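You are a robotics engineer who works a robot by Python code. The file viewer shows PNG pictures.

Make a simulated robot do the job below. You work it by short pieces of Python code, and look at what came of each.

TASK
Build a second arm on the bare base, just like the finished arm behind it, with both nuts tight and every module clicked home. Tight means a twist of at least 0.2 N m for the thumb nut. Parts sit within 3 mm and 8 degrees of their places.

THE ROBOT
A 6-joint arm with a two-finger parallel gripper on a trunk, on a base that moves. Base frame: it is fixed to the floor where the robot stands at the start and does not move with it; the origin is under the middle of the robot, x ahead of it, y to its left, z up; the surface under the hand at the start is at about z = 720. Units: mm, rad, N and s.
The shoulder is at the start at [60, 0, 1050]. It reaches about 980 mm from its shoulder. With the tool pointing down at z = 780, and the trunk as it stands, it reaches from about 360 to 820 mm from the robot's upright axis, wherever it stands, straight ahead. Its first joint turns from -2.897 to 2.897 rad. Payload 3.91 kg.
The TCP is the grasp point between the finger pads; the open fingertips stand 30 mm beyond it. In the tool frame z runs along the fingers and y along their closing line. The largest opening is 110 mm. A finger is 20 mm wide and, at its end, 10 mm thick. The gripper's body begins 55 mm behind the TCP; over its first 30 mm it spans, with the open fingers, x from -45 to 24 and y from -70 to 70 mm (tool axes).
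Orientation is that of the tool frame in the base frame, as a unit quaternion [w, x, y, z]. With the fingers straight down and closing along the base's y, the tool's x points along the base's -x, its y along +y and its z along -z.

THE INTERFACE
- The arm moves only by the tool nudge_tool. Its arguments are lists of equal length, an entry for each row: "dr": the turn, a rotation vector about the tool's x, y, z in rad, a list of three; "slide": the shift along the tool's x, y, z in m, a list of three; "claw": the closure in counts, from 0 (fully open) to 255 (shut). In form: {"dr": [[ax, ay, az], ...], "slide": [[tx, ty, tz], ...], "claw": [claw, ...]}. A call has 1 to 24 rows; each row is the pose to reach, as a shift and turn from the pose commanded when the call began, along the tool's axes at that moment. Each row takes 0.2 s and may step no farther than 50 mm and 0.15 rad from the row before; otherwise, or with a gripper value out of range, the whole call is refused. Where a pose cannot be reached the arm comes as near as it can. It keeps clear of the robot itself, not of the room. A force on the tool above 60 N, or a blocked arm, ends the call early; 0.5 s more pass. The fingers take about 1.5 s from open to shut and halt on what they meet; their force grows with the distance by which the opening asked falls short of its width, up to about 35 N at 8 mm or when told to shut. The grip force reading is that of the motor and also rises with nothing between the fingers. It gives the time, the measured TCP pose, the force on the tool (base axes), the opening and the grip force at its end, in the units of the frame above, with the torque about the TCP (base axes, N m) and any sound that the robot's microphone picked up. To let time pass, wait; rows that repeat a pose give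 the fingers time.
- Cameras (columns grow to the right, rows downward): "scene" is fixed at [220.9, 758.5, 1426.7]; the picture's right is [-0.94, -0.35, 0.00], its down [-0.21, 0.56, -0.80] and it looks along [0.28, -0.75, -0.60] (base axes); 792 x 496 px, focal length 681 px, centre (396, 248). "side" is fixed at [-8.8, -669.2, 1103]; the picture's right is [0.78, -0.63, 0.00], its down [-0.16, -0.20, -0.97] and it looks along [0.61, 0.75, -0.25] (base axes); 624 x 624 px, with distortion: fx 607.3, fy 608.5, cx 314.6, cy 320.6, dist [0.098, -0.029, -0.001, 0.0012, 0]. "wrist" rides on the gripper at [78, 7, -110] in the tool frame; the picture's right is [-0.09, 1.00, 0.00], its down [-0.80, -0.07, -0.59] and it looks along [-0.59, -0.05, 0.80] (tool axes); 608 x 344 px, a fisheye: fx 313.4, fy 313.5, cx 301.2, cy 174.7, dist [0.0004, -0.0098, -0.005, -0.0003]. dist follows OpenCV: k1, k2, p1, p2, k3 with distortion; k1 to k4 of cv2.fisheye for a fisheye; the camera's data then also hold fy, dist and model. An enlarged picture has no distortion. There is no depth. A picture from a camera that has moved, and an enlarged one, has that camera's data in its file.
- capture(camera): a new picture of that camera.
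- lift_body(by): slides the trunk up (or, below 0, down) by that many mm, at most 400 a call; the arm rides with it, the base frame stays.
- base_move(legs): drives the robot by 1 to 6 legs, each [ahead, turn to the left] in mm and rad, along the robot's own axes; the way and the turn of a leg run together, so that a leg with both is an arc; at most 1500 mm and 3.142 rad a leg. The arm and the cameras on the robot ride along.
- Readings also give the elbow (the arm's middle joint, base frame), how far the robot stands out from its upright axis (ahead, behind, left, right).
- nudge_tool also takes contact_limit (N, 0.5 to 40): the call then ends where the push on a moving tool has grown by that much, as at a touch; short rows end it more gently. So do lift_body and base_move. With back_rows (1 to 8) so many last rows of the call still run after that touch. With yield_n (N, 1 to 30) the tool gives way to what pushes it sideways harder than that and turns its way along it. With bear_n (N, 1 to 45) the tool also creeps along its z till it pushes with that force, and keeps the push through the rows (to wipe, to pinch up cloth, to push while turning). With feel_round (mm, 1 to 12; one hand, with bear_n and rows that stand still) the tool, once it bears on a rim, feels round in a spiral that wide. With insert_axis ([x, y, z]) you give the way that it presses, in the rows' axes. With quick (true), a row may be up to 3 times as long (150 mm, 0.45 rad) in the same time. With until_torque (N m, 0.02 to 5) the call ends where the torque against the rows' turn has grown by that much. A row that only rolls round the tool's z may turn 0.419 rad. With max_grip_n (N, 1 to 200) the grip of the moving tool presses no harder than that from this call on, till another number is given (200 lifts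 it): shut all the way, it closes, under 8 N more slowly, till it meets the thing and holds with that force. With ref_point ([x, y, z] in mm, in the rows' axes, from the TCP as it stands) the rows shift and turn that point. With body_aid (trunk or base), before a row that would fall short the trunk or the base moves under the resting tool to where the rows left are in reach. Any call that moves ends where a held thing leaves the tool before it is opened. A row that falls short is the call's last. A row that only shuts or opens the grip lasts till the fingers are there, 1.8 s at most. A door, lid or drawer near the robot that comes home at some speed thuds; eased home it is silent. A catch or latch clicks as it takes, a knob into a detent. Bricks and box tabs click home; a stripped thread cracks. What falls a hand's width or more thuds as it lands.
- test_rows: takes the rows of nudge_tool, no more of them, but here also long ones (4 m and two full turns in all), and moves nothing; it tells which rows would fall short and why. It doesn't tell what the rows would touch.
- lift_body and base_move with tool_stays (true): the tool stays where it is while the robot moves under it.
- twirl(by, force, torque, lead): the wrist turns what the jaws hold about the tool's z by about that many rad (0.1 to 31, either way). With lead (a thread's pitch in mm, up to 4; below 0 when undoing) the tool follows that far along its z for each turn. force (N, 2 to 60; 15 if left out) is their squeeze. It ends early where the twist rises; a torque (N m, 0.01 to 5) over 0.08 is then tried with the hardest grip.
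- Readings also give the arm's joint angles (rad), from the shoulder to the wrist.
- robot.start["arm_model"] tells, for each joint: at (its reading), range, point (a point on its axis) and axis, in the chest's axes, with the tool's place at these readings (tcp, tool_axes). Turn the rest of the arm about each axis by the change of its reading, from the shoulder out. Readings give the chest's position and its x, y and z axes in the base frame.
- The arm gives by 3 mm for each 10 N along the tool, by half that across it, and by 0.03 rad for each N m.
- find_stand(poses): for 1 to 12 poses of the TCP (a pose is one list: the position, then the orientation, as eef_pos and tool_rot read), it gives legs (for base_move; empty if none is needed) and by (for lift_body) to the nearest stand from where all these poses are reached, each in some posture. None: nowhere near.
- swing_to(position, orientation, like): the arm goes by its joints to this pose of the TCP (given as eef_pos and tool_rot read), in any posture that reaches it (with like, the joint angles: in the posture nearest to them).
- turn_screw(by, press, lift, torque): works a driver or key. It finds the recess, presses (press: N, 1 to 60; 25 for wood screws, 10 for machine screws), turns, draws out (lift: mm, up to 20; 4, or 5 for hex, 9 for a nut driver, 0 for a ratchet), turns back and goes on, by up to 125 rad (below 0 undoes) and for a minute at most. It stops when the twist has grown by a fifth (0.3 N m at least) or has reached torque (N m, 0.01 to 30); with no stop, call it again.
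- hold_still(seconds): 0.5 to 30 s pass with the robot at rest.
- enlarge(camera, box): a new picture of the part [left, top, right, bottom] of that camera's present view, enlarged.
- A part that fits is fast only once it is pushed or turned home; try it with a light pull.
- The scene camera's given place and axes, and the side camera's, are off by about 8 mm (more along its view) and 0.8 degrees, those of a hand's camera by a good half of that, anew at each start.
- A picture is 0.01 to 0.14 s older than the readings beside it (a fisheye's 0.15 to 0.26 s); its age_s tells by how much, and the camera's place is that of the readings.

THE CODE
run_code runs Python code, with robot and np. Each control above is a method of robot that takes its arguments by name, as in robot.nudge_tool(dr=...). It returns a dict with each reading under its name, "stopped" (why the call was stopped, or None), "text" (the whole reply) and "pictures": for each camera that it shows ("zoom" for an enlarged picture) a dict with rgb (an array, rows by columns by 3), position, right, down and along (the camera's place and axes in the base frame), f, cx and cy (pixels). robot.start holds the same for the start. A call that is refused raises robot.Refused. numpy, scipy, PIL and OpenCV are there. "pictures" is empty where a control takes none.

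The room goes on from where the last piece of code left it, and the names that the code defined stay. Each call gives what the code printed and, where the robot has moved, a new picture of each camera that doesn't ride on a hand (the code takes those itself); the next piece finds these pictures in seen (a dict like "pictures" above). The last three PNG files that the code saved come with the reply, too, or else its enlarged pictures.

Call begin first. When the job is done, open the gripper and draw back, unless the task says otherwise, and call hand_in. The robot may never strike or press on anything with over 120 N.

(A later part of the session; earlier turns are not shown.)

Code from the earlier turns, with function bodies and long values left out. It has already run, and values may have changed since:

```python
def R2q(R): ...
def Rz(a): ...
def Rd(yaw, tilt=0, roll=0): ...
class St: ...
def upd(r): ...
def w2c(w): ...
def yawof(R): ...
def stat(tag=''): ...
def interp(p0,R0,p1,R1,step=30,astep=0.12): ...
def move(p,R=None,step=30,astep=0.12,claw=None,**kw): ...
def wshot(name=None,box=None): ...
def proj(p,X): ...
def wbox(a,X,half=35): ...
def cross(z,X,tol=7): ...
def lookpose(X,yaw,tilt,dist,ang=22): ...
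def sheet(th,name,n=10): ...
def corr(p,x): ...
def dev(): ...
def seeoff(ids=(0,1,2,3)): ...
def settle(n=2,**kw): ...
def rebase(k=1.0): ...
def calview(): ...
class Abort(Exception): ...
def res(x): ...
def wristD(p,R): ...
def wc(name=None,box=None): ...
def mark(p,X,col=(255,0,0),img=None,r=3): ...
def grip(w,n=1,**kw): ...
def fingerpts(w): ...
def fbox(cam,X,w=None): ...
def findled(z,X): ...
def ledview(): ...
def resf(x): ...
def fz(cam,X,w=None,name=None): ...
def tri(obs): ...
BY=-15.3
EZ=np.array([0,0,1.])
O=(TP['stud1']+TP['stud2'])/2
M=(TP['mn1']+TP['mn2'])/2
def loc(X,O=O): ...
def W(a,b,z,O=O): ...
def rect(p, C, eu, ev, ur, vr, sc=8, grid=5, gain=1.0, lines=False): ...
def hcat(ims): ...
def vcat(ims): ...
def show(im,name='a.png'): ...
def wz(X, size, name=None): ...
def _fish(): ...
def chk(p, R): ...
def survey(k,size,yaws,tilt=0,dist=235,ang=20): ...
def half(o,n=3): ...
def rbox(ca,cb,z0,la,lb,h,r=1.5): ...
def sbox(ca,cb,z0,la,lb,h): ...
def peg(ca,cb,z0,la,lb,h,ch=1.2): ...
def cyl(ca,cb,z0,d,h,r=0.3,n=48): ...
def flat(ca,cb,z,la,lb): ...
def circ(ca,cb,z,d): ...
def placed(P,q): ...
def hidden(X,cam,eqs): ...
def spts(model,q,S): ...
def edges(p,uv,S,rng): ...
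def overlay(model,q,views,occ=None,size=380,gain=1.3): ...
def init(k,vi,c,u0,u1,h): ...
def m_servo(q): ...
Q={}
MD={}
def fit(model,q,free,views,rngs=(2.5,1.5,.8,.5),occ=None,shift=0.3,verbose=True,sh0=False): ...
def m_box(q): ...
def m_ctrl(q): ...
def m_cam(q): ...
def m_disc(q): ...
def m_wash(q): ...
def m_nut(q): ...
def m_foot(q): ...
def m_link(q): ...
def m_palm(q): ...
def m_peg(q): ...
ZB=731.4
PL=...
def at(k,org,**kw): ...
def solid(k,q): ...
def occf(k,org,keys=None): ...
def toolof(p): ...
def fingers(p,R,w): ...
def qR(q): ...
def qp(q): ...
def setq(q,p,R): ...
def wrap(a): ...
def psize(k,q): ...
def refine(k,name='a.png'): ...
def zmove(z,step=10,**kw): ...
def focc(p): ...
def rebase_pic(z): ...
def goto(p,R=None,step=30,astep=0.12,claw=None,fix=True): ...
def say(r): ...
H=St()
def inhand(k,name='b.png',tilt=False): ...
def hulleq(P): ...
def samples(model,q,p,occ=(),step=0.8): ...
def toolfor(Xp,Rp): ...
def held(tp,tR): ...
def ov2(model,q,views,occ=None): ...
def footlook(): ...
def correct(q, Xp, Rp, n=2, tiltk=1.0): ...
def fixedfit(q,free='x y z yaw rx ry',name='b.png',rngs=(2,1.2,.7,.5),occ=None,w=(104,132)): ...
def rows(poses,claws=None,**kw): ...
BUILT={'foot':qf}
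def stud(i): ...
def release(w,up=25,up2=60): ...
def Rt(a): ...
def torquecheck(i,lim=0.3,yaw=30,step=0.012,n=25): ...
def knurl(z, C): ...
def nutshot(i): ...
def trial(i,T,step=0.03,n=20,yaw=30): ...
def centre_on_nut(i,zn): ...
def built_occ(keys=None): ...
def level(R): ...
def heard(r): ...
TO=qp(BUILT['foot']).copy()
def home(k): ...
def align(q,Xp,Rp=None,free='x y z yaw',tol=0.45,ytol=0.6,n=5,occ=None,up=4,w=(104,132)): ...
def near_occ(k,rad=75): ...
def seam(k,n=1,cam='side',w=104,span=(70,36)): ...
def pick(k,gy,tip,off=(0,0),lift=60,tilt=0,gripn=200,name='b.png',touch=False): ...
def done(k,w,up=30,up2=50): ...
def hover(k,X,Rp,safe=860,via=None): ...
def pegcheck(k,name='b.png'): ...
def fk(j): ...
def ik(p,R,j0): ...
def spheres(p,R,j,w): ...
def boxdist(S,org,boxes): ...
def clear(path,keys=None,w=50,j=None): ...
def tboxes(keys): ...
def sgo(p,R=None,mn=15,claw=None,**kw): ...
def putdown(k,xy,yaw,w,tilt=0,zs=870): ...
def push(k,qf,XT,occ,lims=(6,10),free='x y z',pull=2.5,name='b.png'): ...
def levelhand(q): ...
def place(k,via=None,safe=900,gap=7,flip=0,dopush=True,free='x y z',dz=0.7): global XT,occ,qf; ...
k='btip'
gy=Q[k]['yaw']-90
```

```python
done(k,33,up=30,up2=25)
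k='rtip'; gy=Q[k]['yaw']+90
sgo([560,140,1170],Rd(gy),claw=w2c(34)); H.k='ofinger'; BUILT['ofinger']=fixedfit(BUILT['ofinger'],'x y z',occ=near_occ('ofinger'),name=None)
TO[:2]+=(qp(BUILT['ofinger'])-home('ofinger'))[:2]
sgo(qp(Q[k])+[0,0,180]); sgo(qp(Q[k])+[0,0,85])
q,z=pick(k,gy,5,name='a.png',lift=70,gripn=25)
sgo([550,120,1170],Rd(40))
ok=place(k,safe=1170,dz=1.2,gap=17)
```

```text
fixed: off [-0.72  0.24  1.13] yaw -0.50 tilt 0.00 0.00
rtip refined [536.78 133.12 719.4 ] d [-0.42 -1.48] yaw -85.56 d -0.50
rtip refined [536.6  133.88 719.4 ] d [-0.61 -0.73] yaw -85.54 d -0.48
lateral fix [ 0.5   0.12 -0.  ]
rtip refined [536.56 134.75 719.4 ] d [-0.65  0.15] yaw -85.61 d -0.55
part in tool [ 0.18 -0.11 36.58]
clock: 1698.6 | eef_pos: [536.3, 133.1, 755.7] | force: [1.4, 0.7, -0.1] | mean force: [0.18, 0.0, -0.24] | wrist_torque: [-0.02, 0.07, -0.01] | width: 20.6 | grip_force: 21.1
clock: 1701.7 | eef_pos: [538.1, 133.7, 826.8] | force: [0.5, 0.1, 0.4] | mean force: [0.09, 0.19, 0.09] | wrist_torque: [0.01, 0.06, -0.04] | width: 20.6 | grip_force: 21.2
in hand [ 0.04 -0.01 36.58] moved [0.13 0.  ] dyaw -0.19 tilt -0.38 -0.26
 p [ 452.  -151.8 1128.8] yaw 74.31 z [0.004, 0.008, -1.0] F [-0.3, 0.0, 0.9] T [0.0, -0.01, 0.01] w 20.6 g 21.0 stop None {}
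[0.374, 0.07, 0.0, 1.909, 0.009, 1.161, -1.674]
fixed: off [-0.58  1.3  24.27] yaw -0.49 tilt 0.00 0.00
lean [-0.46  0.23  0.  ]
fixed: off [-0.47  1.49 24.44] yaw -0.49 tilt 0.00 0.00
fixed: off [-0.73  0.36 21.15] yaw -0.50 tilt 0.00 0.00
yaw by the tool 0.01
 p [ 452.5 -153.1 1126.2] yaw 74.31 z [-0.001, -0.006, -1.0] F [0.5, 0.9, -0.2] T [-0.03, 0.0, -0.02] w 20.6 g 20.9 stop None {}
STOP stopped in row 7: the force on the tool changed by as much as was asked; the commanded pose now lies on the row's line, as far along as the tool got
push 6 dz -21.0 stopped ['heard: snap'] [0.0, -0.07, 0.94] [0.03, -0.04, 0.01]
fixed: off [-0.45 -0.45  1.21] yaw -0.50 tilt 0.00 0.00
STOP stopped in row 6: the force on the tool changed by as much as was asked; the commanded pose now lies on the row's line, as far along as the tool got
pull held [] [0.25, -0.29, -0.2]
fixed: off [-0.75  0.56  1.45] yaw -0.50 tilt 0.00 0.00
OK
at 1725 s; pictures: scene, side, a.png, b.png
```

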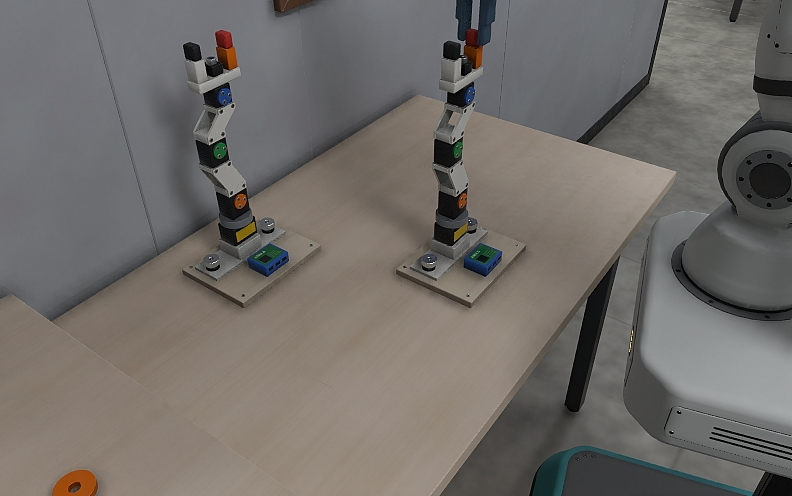

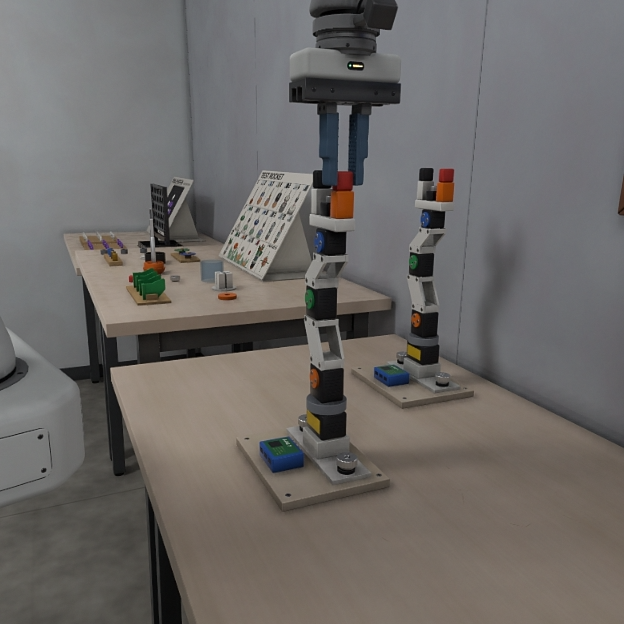

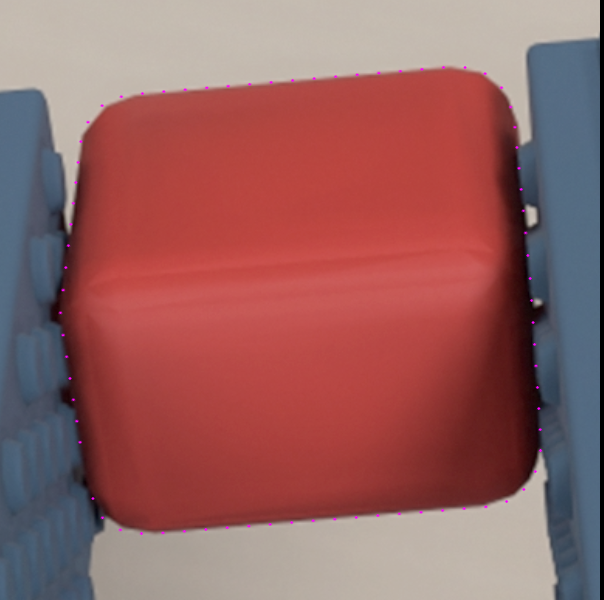

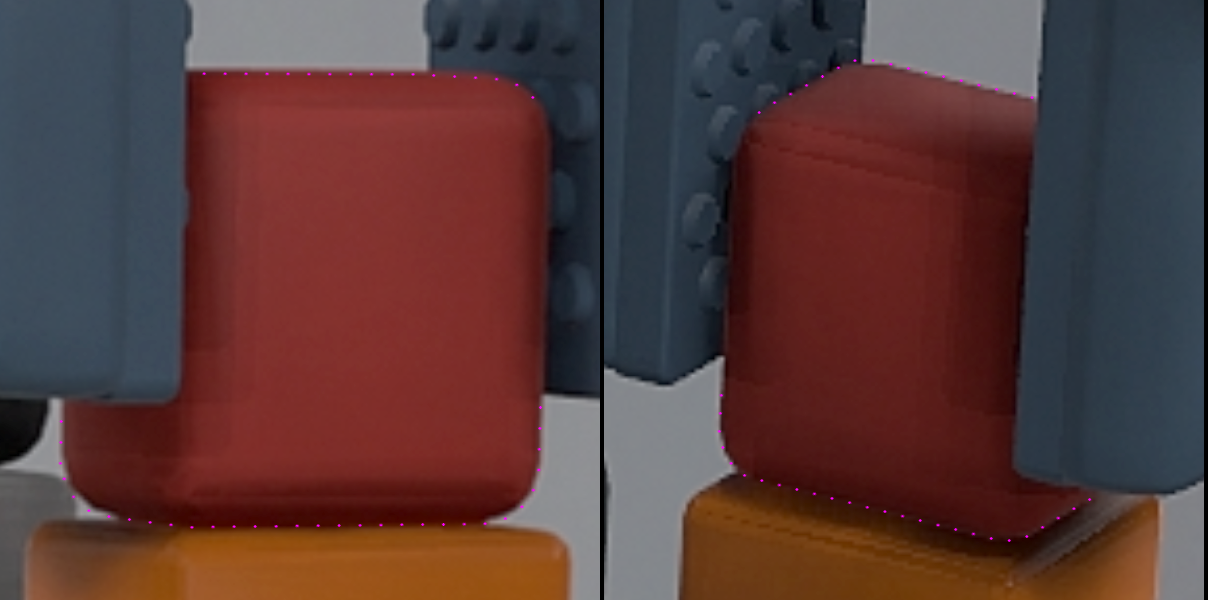

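```python
done(k,33,up=30,up2=40)
sgo([480,60,1200],Rd(20),claw=0); sgo([380,230,1200],Rd(20)); r=upd(robot.hold_still(seconds=5)); say(r)
def fitall(org):
    out={}
    for k in PL:
        X=W(PL[k][0],PL[k][1],ZB+PL[k][2]+Q[k]['h']/2,org); V=[fz('side',X,104 if k!='foot' else 130),fz('scene',X,132 if k!='foot' else 150)]
        q=at(k,org,rx=0,ry=0); q['z']+=0.5
        q=fit(MD[k],q,['x','y','z']+([] if k[:3] in('was','nut','dis') else ['yaw']),V,rngs=(1.5,1,.6,.5),occ=occf(k,org),shift=.05,verbose=False); out[k]=np.r_[loc([q['x'],q['y'],q['z']-ZB],org),q['yaw']-BY]
    return out
A=fitall(O); B=fitall(M)
for k in PL: print('%-8s'%k,A[k].round(1),B[k].round(1),'diff',(A[k]-B[k]).round(1))
def tower(org,cam):
    ims=[]
    for z0,z1 in((970,1100),(845,975),(720,850)):
        C=W(0,0,(z0+z1)/2,org); z=fz(cam,C,150 if cam=='side' else 190); d=z['position']-C; d/=np.linalg.norm(d); eu=np.cross(EZ,d); eu/=np.linalg.norm(eu); ev=np.cross(d,eu); h=65*ev[2]
        ims.append(rect(z,C,eu,ev,(-70,70),(-h-(30 if z0==720 and cam=='scene' else 0),h),sc=3,grid=0,gain=1.4))
    return np.vstack(ims)
show(hcat([tower(O,'side'),tower(M,'side'),tower(O,'scene'),tower(M,'scene')]),'a.png')
```

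```text
clock: 1738.8 | eef_pos: [381.4, 229.0, 1201.8] | force: [-0.2, -0.6, 1.0] | mean force: [-0.03, -0.01, -0.02] | wrist_torque: [0.03, 0.0, 0.0] | width: 109.9 | grip_force: 0.1
foot     [-0.2  0.2  0.6 -0.6] [-0.   0.3  0.3  0. ] diff [-0.2 -0.   0.2 -0.6]
ctrl     [-62.1   0.3   0.5  -0.1] [-62.1  -0.   -0.1   0.2] diff [-0.   0.3  0.6 -0.3]
wash1    [ 0.5 62.7  6.2  0. ] [ 0.3 61.8  5.8  0. ] diff [0.3 0.9 0.4 0. ]
wash2    [ -0.8 -61.8   6.2   0. ] [ -0.  -62.    6.2   0. ] diff [-0.8  0.2  0.1  0. ]
nut1     [ 0.  62.2 11.5  0. ] [ 0.  62.1 11.5  0. ] diff [-0.   0.2 -0.   0. ]
nut2     [  0.1 -61.7  11.4   0. ] [ -0.1 -61.9  11.7   0. ] diff [ 0.2  0.2 -0.3  0. ]
yellow   [-0.1 -0.1 30.7  0.2] [ 0.1 -0.1 30.3  0.3] diff [-0.1  0.   0.5 -0.1]
disc     [-0.1  0.1 63.8  0. ] [-0.   0.  63.3  0. ] diff [-0.1  0.1  0.5  0. ]
orange   [-0.  -0.  78.  -0.4] [-0.   0.  77.4 -0.4] diff [ 0.  -0.   0.6 -0.1]
llink    [ -0.1   0.  121.8  -0.4] [ -0.1  -0.1 121.1   0.2] diff [-0.   0.1  0.6 -0.7]
green    [  0.1  19.6 179.5  -0.8] [ -0.2  20.  179.4   0.6] diff [ 0.3 -0.4  0.1 -1.4]
slink    [ -0.   20.2 220.1  -1. ] [ -0.2  20.1 219.3  -0.1] diff [ 0.1  0.1  0.8 -0.9]
blue     [ -0.3  -5.9 263.4  -3.2] [ -0.3  -6.  263.4  -2.6] diff [-0.   0.   0.  -0.6]
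palm     [ -0.3  -6.4 294.3  -0. ] [  0.2  -6.6 293.3   1.5] diff [-0.6  0.2  1.  -1.6]
cam      [ -0.6  -6.  307.9  -0.9] [ -0.1  -6.  307.    1.3] diff [-0.4 -0.   1.  -2.3]
wfinger  [ -1.   20.6 308.1  -1.3] [ -0.5  22.  306.8  -1.5] diff [-0.5 -1.5  1.4  0.2]
ofinger  [ -0.8 -33.8 308.2   0.8] [ -0.5 -33.8 307.2   0.6] diff [-0.4 -0.   1.   0.2]
btip     [ -0.4  21.9 338.4  -1.5] [ -0.4  22.1 337.2  -0.4] diff [-0.  -0.1  1.2 -1.1]
rtip     [ -0.8 -33.9 338.3  -1.5] [ -0.5 -33.9 337.3  -0.4] diff [-0.4 -0.   1.1 -1.1]
at 1739 s; pictures: scene, side, a.png
```

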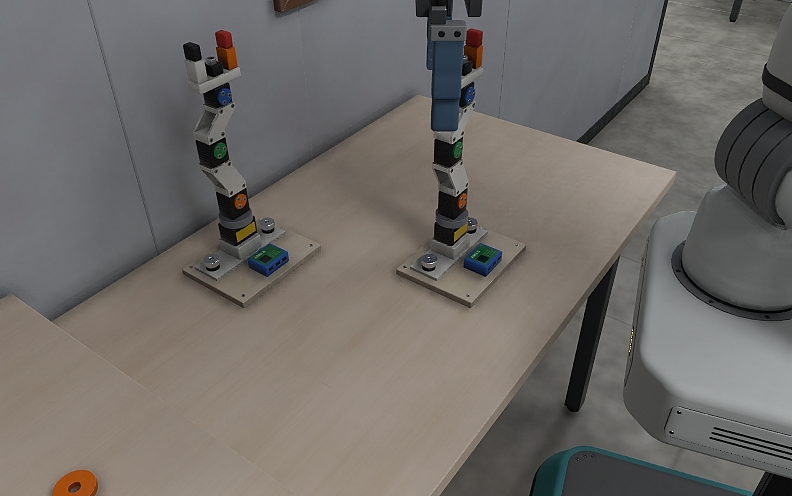

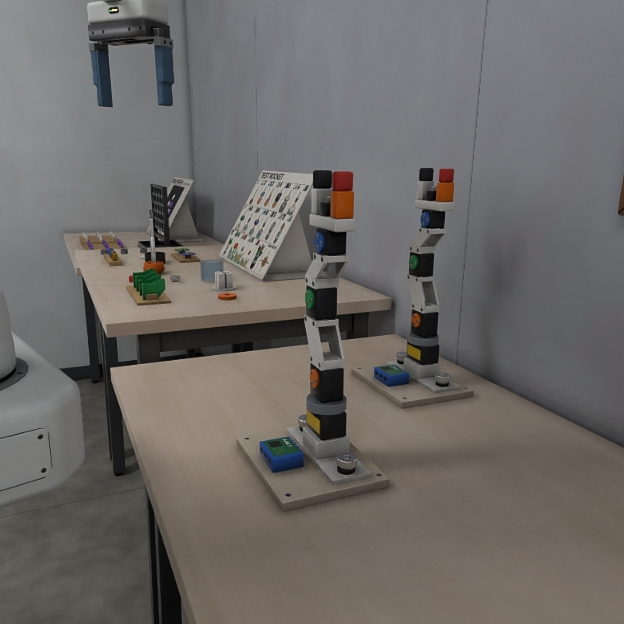

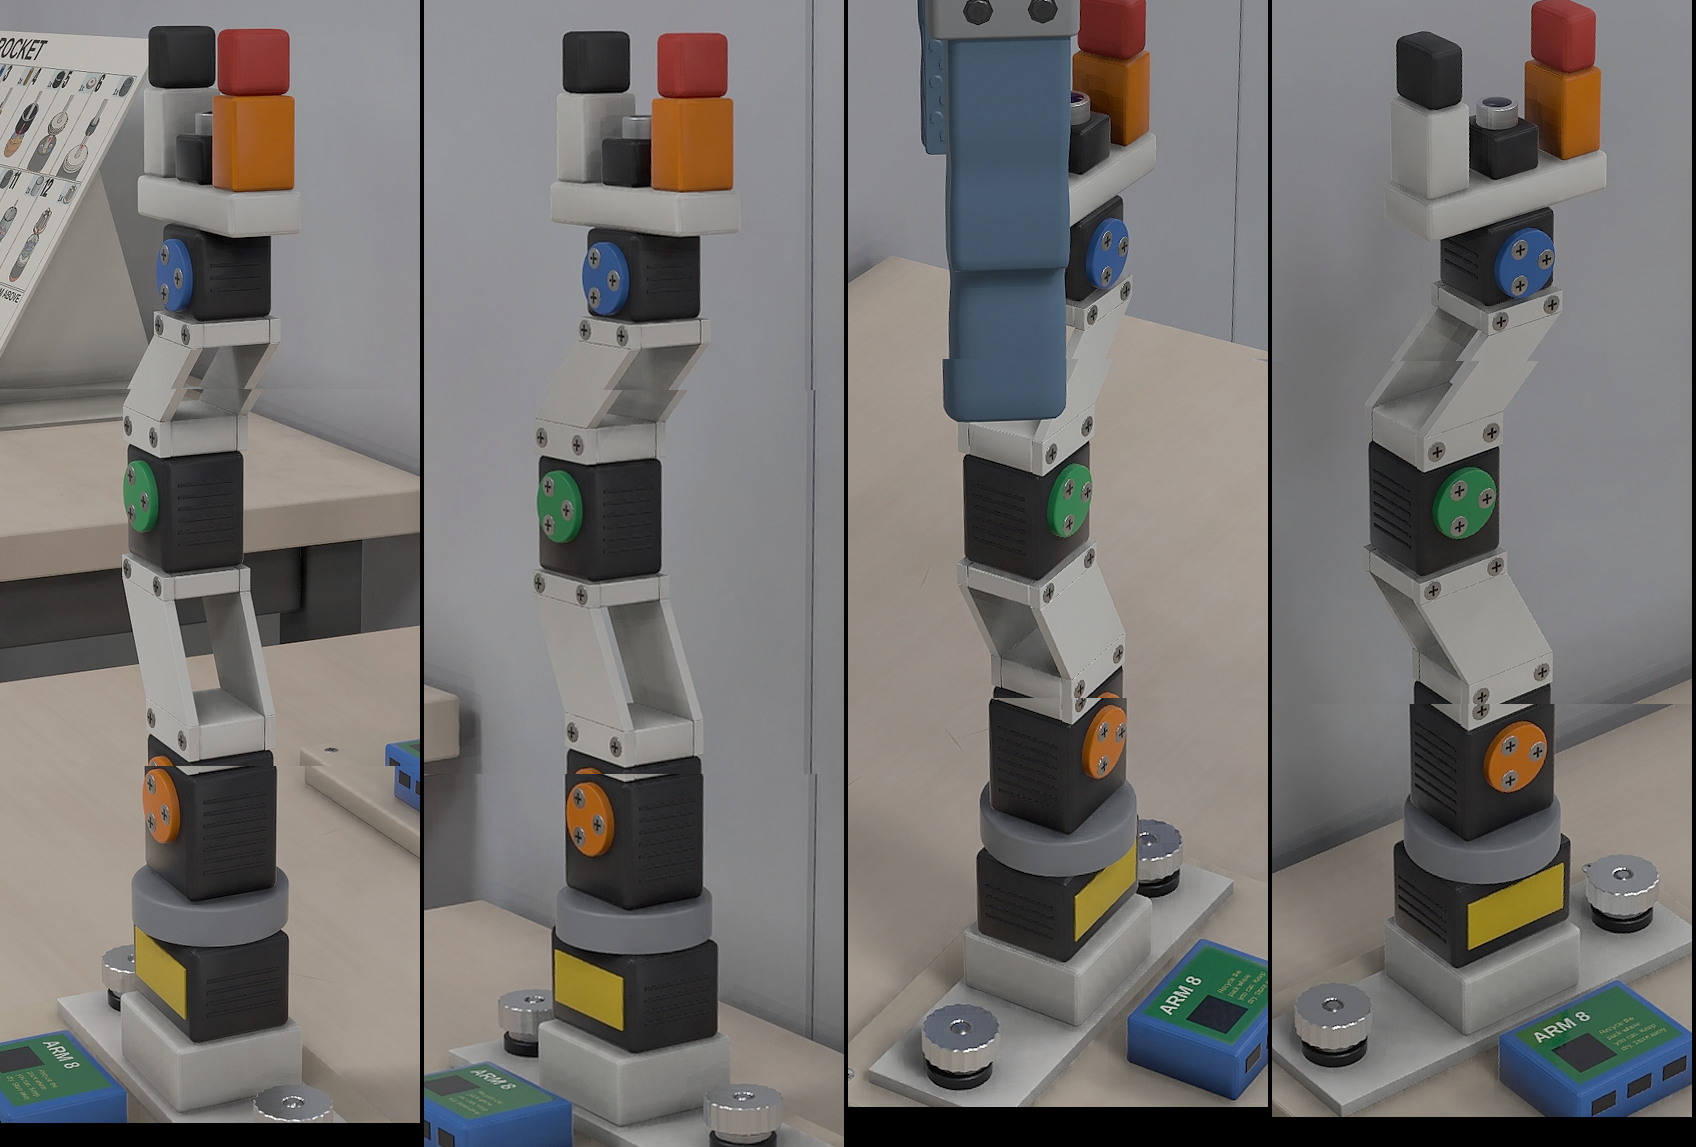

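```python
from PIL import Image
r = robot.hold_still(seconds=1.0)
print(r['text'][:800])
a = robot.capture(camera='scene')['pictures']['scene']['rgb']
b = robot.capture(camera='side')['pictures']['side']['rgb']
Image.fromarray(np.asarray(a).astype('uint8')).save('final_scene.png')
Image.fromarray(np.asarray(b).astype('uint8')).save('final_side.png')
```

```text
clock: 1739.8
eef_pos: [381.4, 229.0, 1201.8]
tool_rot: [0.002, -0.175, 0.985, 0.002]
force: [-0.1, -0.5, 0.7]
mean force: [-0.05, -0.06, 0.17]
wrist_torque: [0.02, -0.03, 0.01]
width: 109.9
grip_force: 0.0
joint angles: [-0.616, -0.033, 0.0, 1.824, 0.003, 1.346, 0.265]
elbow: [81.2, 14.9, 1449.3]
trunk travel left (down, up): [-475.0, 135.0]
robot x, y, heading: [4.1, 0.4, 0.005]
stands out: [436.0, 260.0, 299.0, 263.0]
chest position: [1.5, -0.1, 1049.7]
chest axes: [[1.0, 0.0, 0.0], [0.0, 1.0, 0.0], [0.0, 0.0, 1.0]]
at 1740 s; pictures: scene, side, final_scene.png, final_side.png
```

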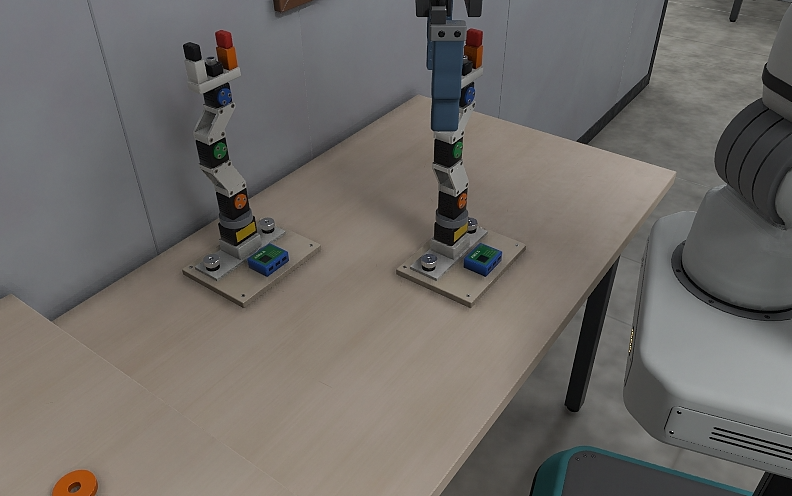

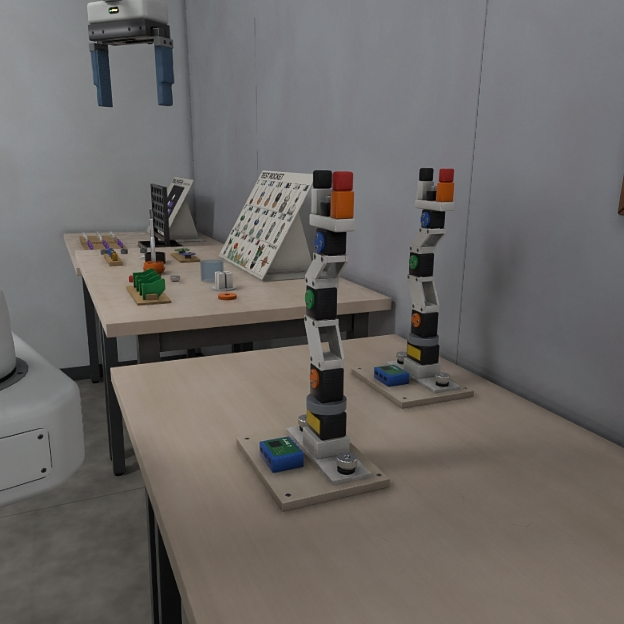

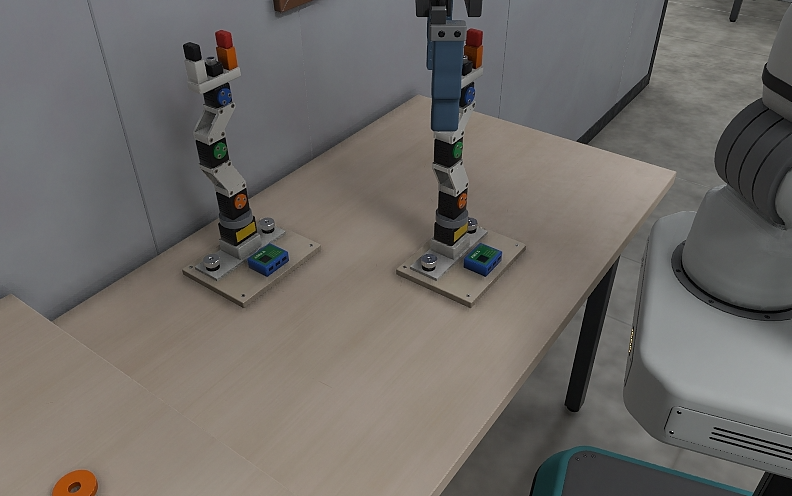

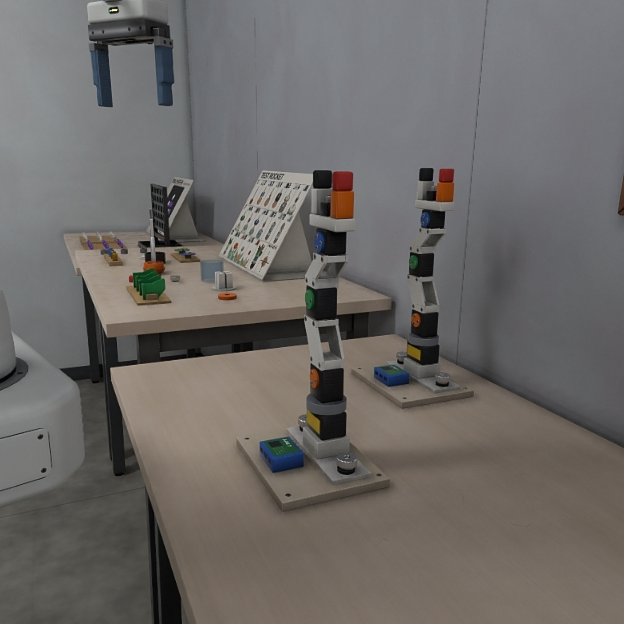

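```python
def z(cam, box):
    return np.asarray(robot.enlarge(camera=cam, box=box)['pictures']['zoom']['rgb']).astype('uint8')
def cat(ims):
    h = min(i.shape[0] for i in ims)
    return np.hstack([np.asarray(Image.fromarray(i).resize((int(i.shape[1]*h/i.shape[0]), h))) for i in ims])
Image.fromarray(cat([z('scene',[175,200,325,310]), z('scene',[385,200,535,310])])).save('cmp_scene.png')
Image.fromarray(cat([z('side',[345,325,480,410]), z('side',[230,395,400,510])])).save('cmp_side.png')
```

```text
at 1740 s; pictures: cmp_scene.png, cmp_side.png
```

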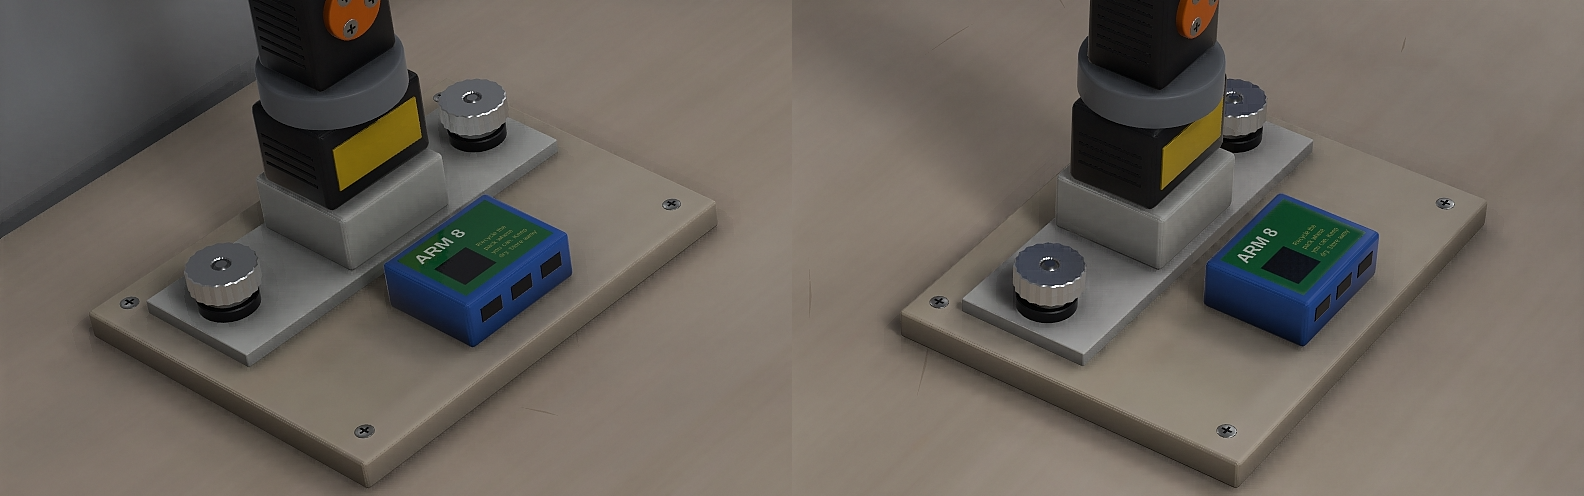

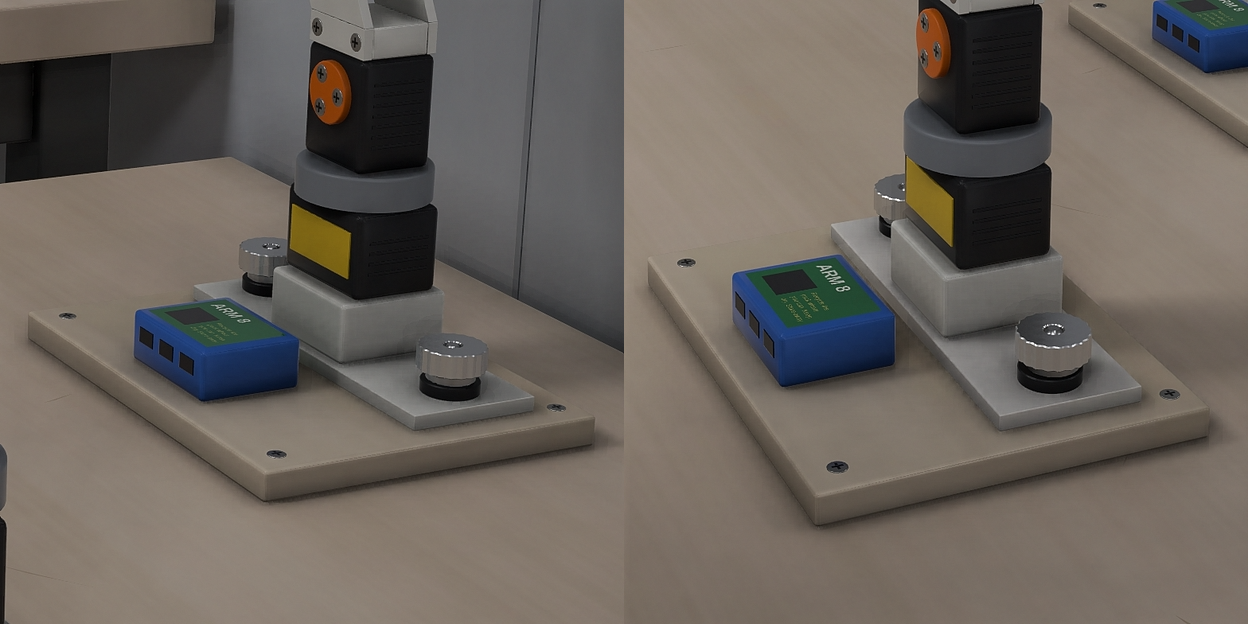

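Request:
hand_in()

```text
Handed in.
```

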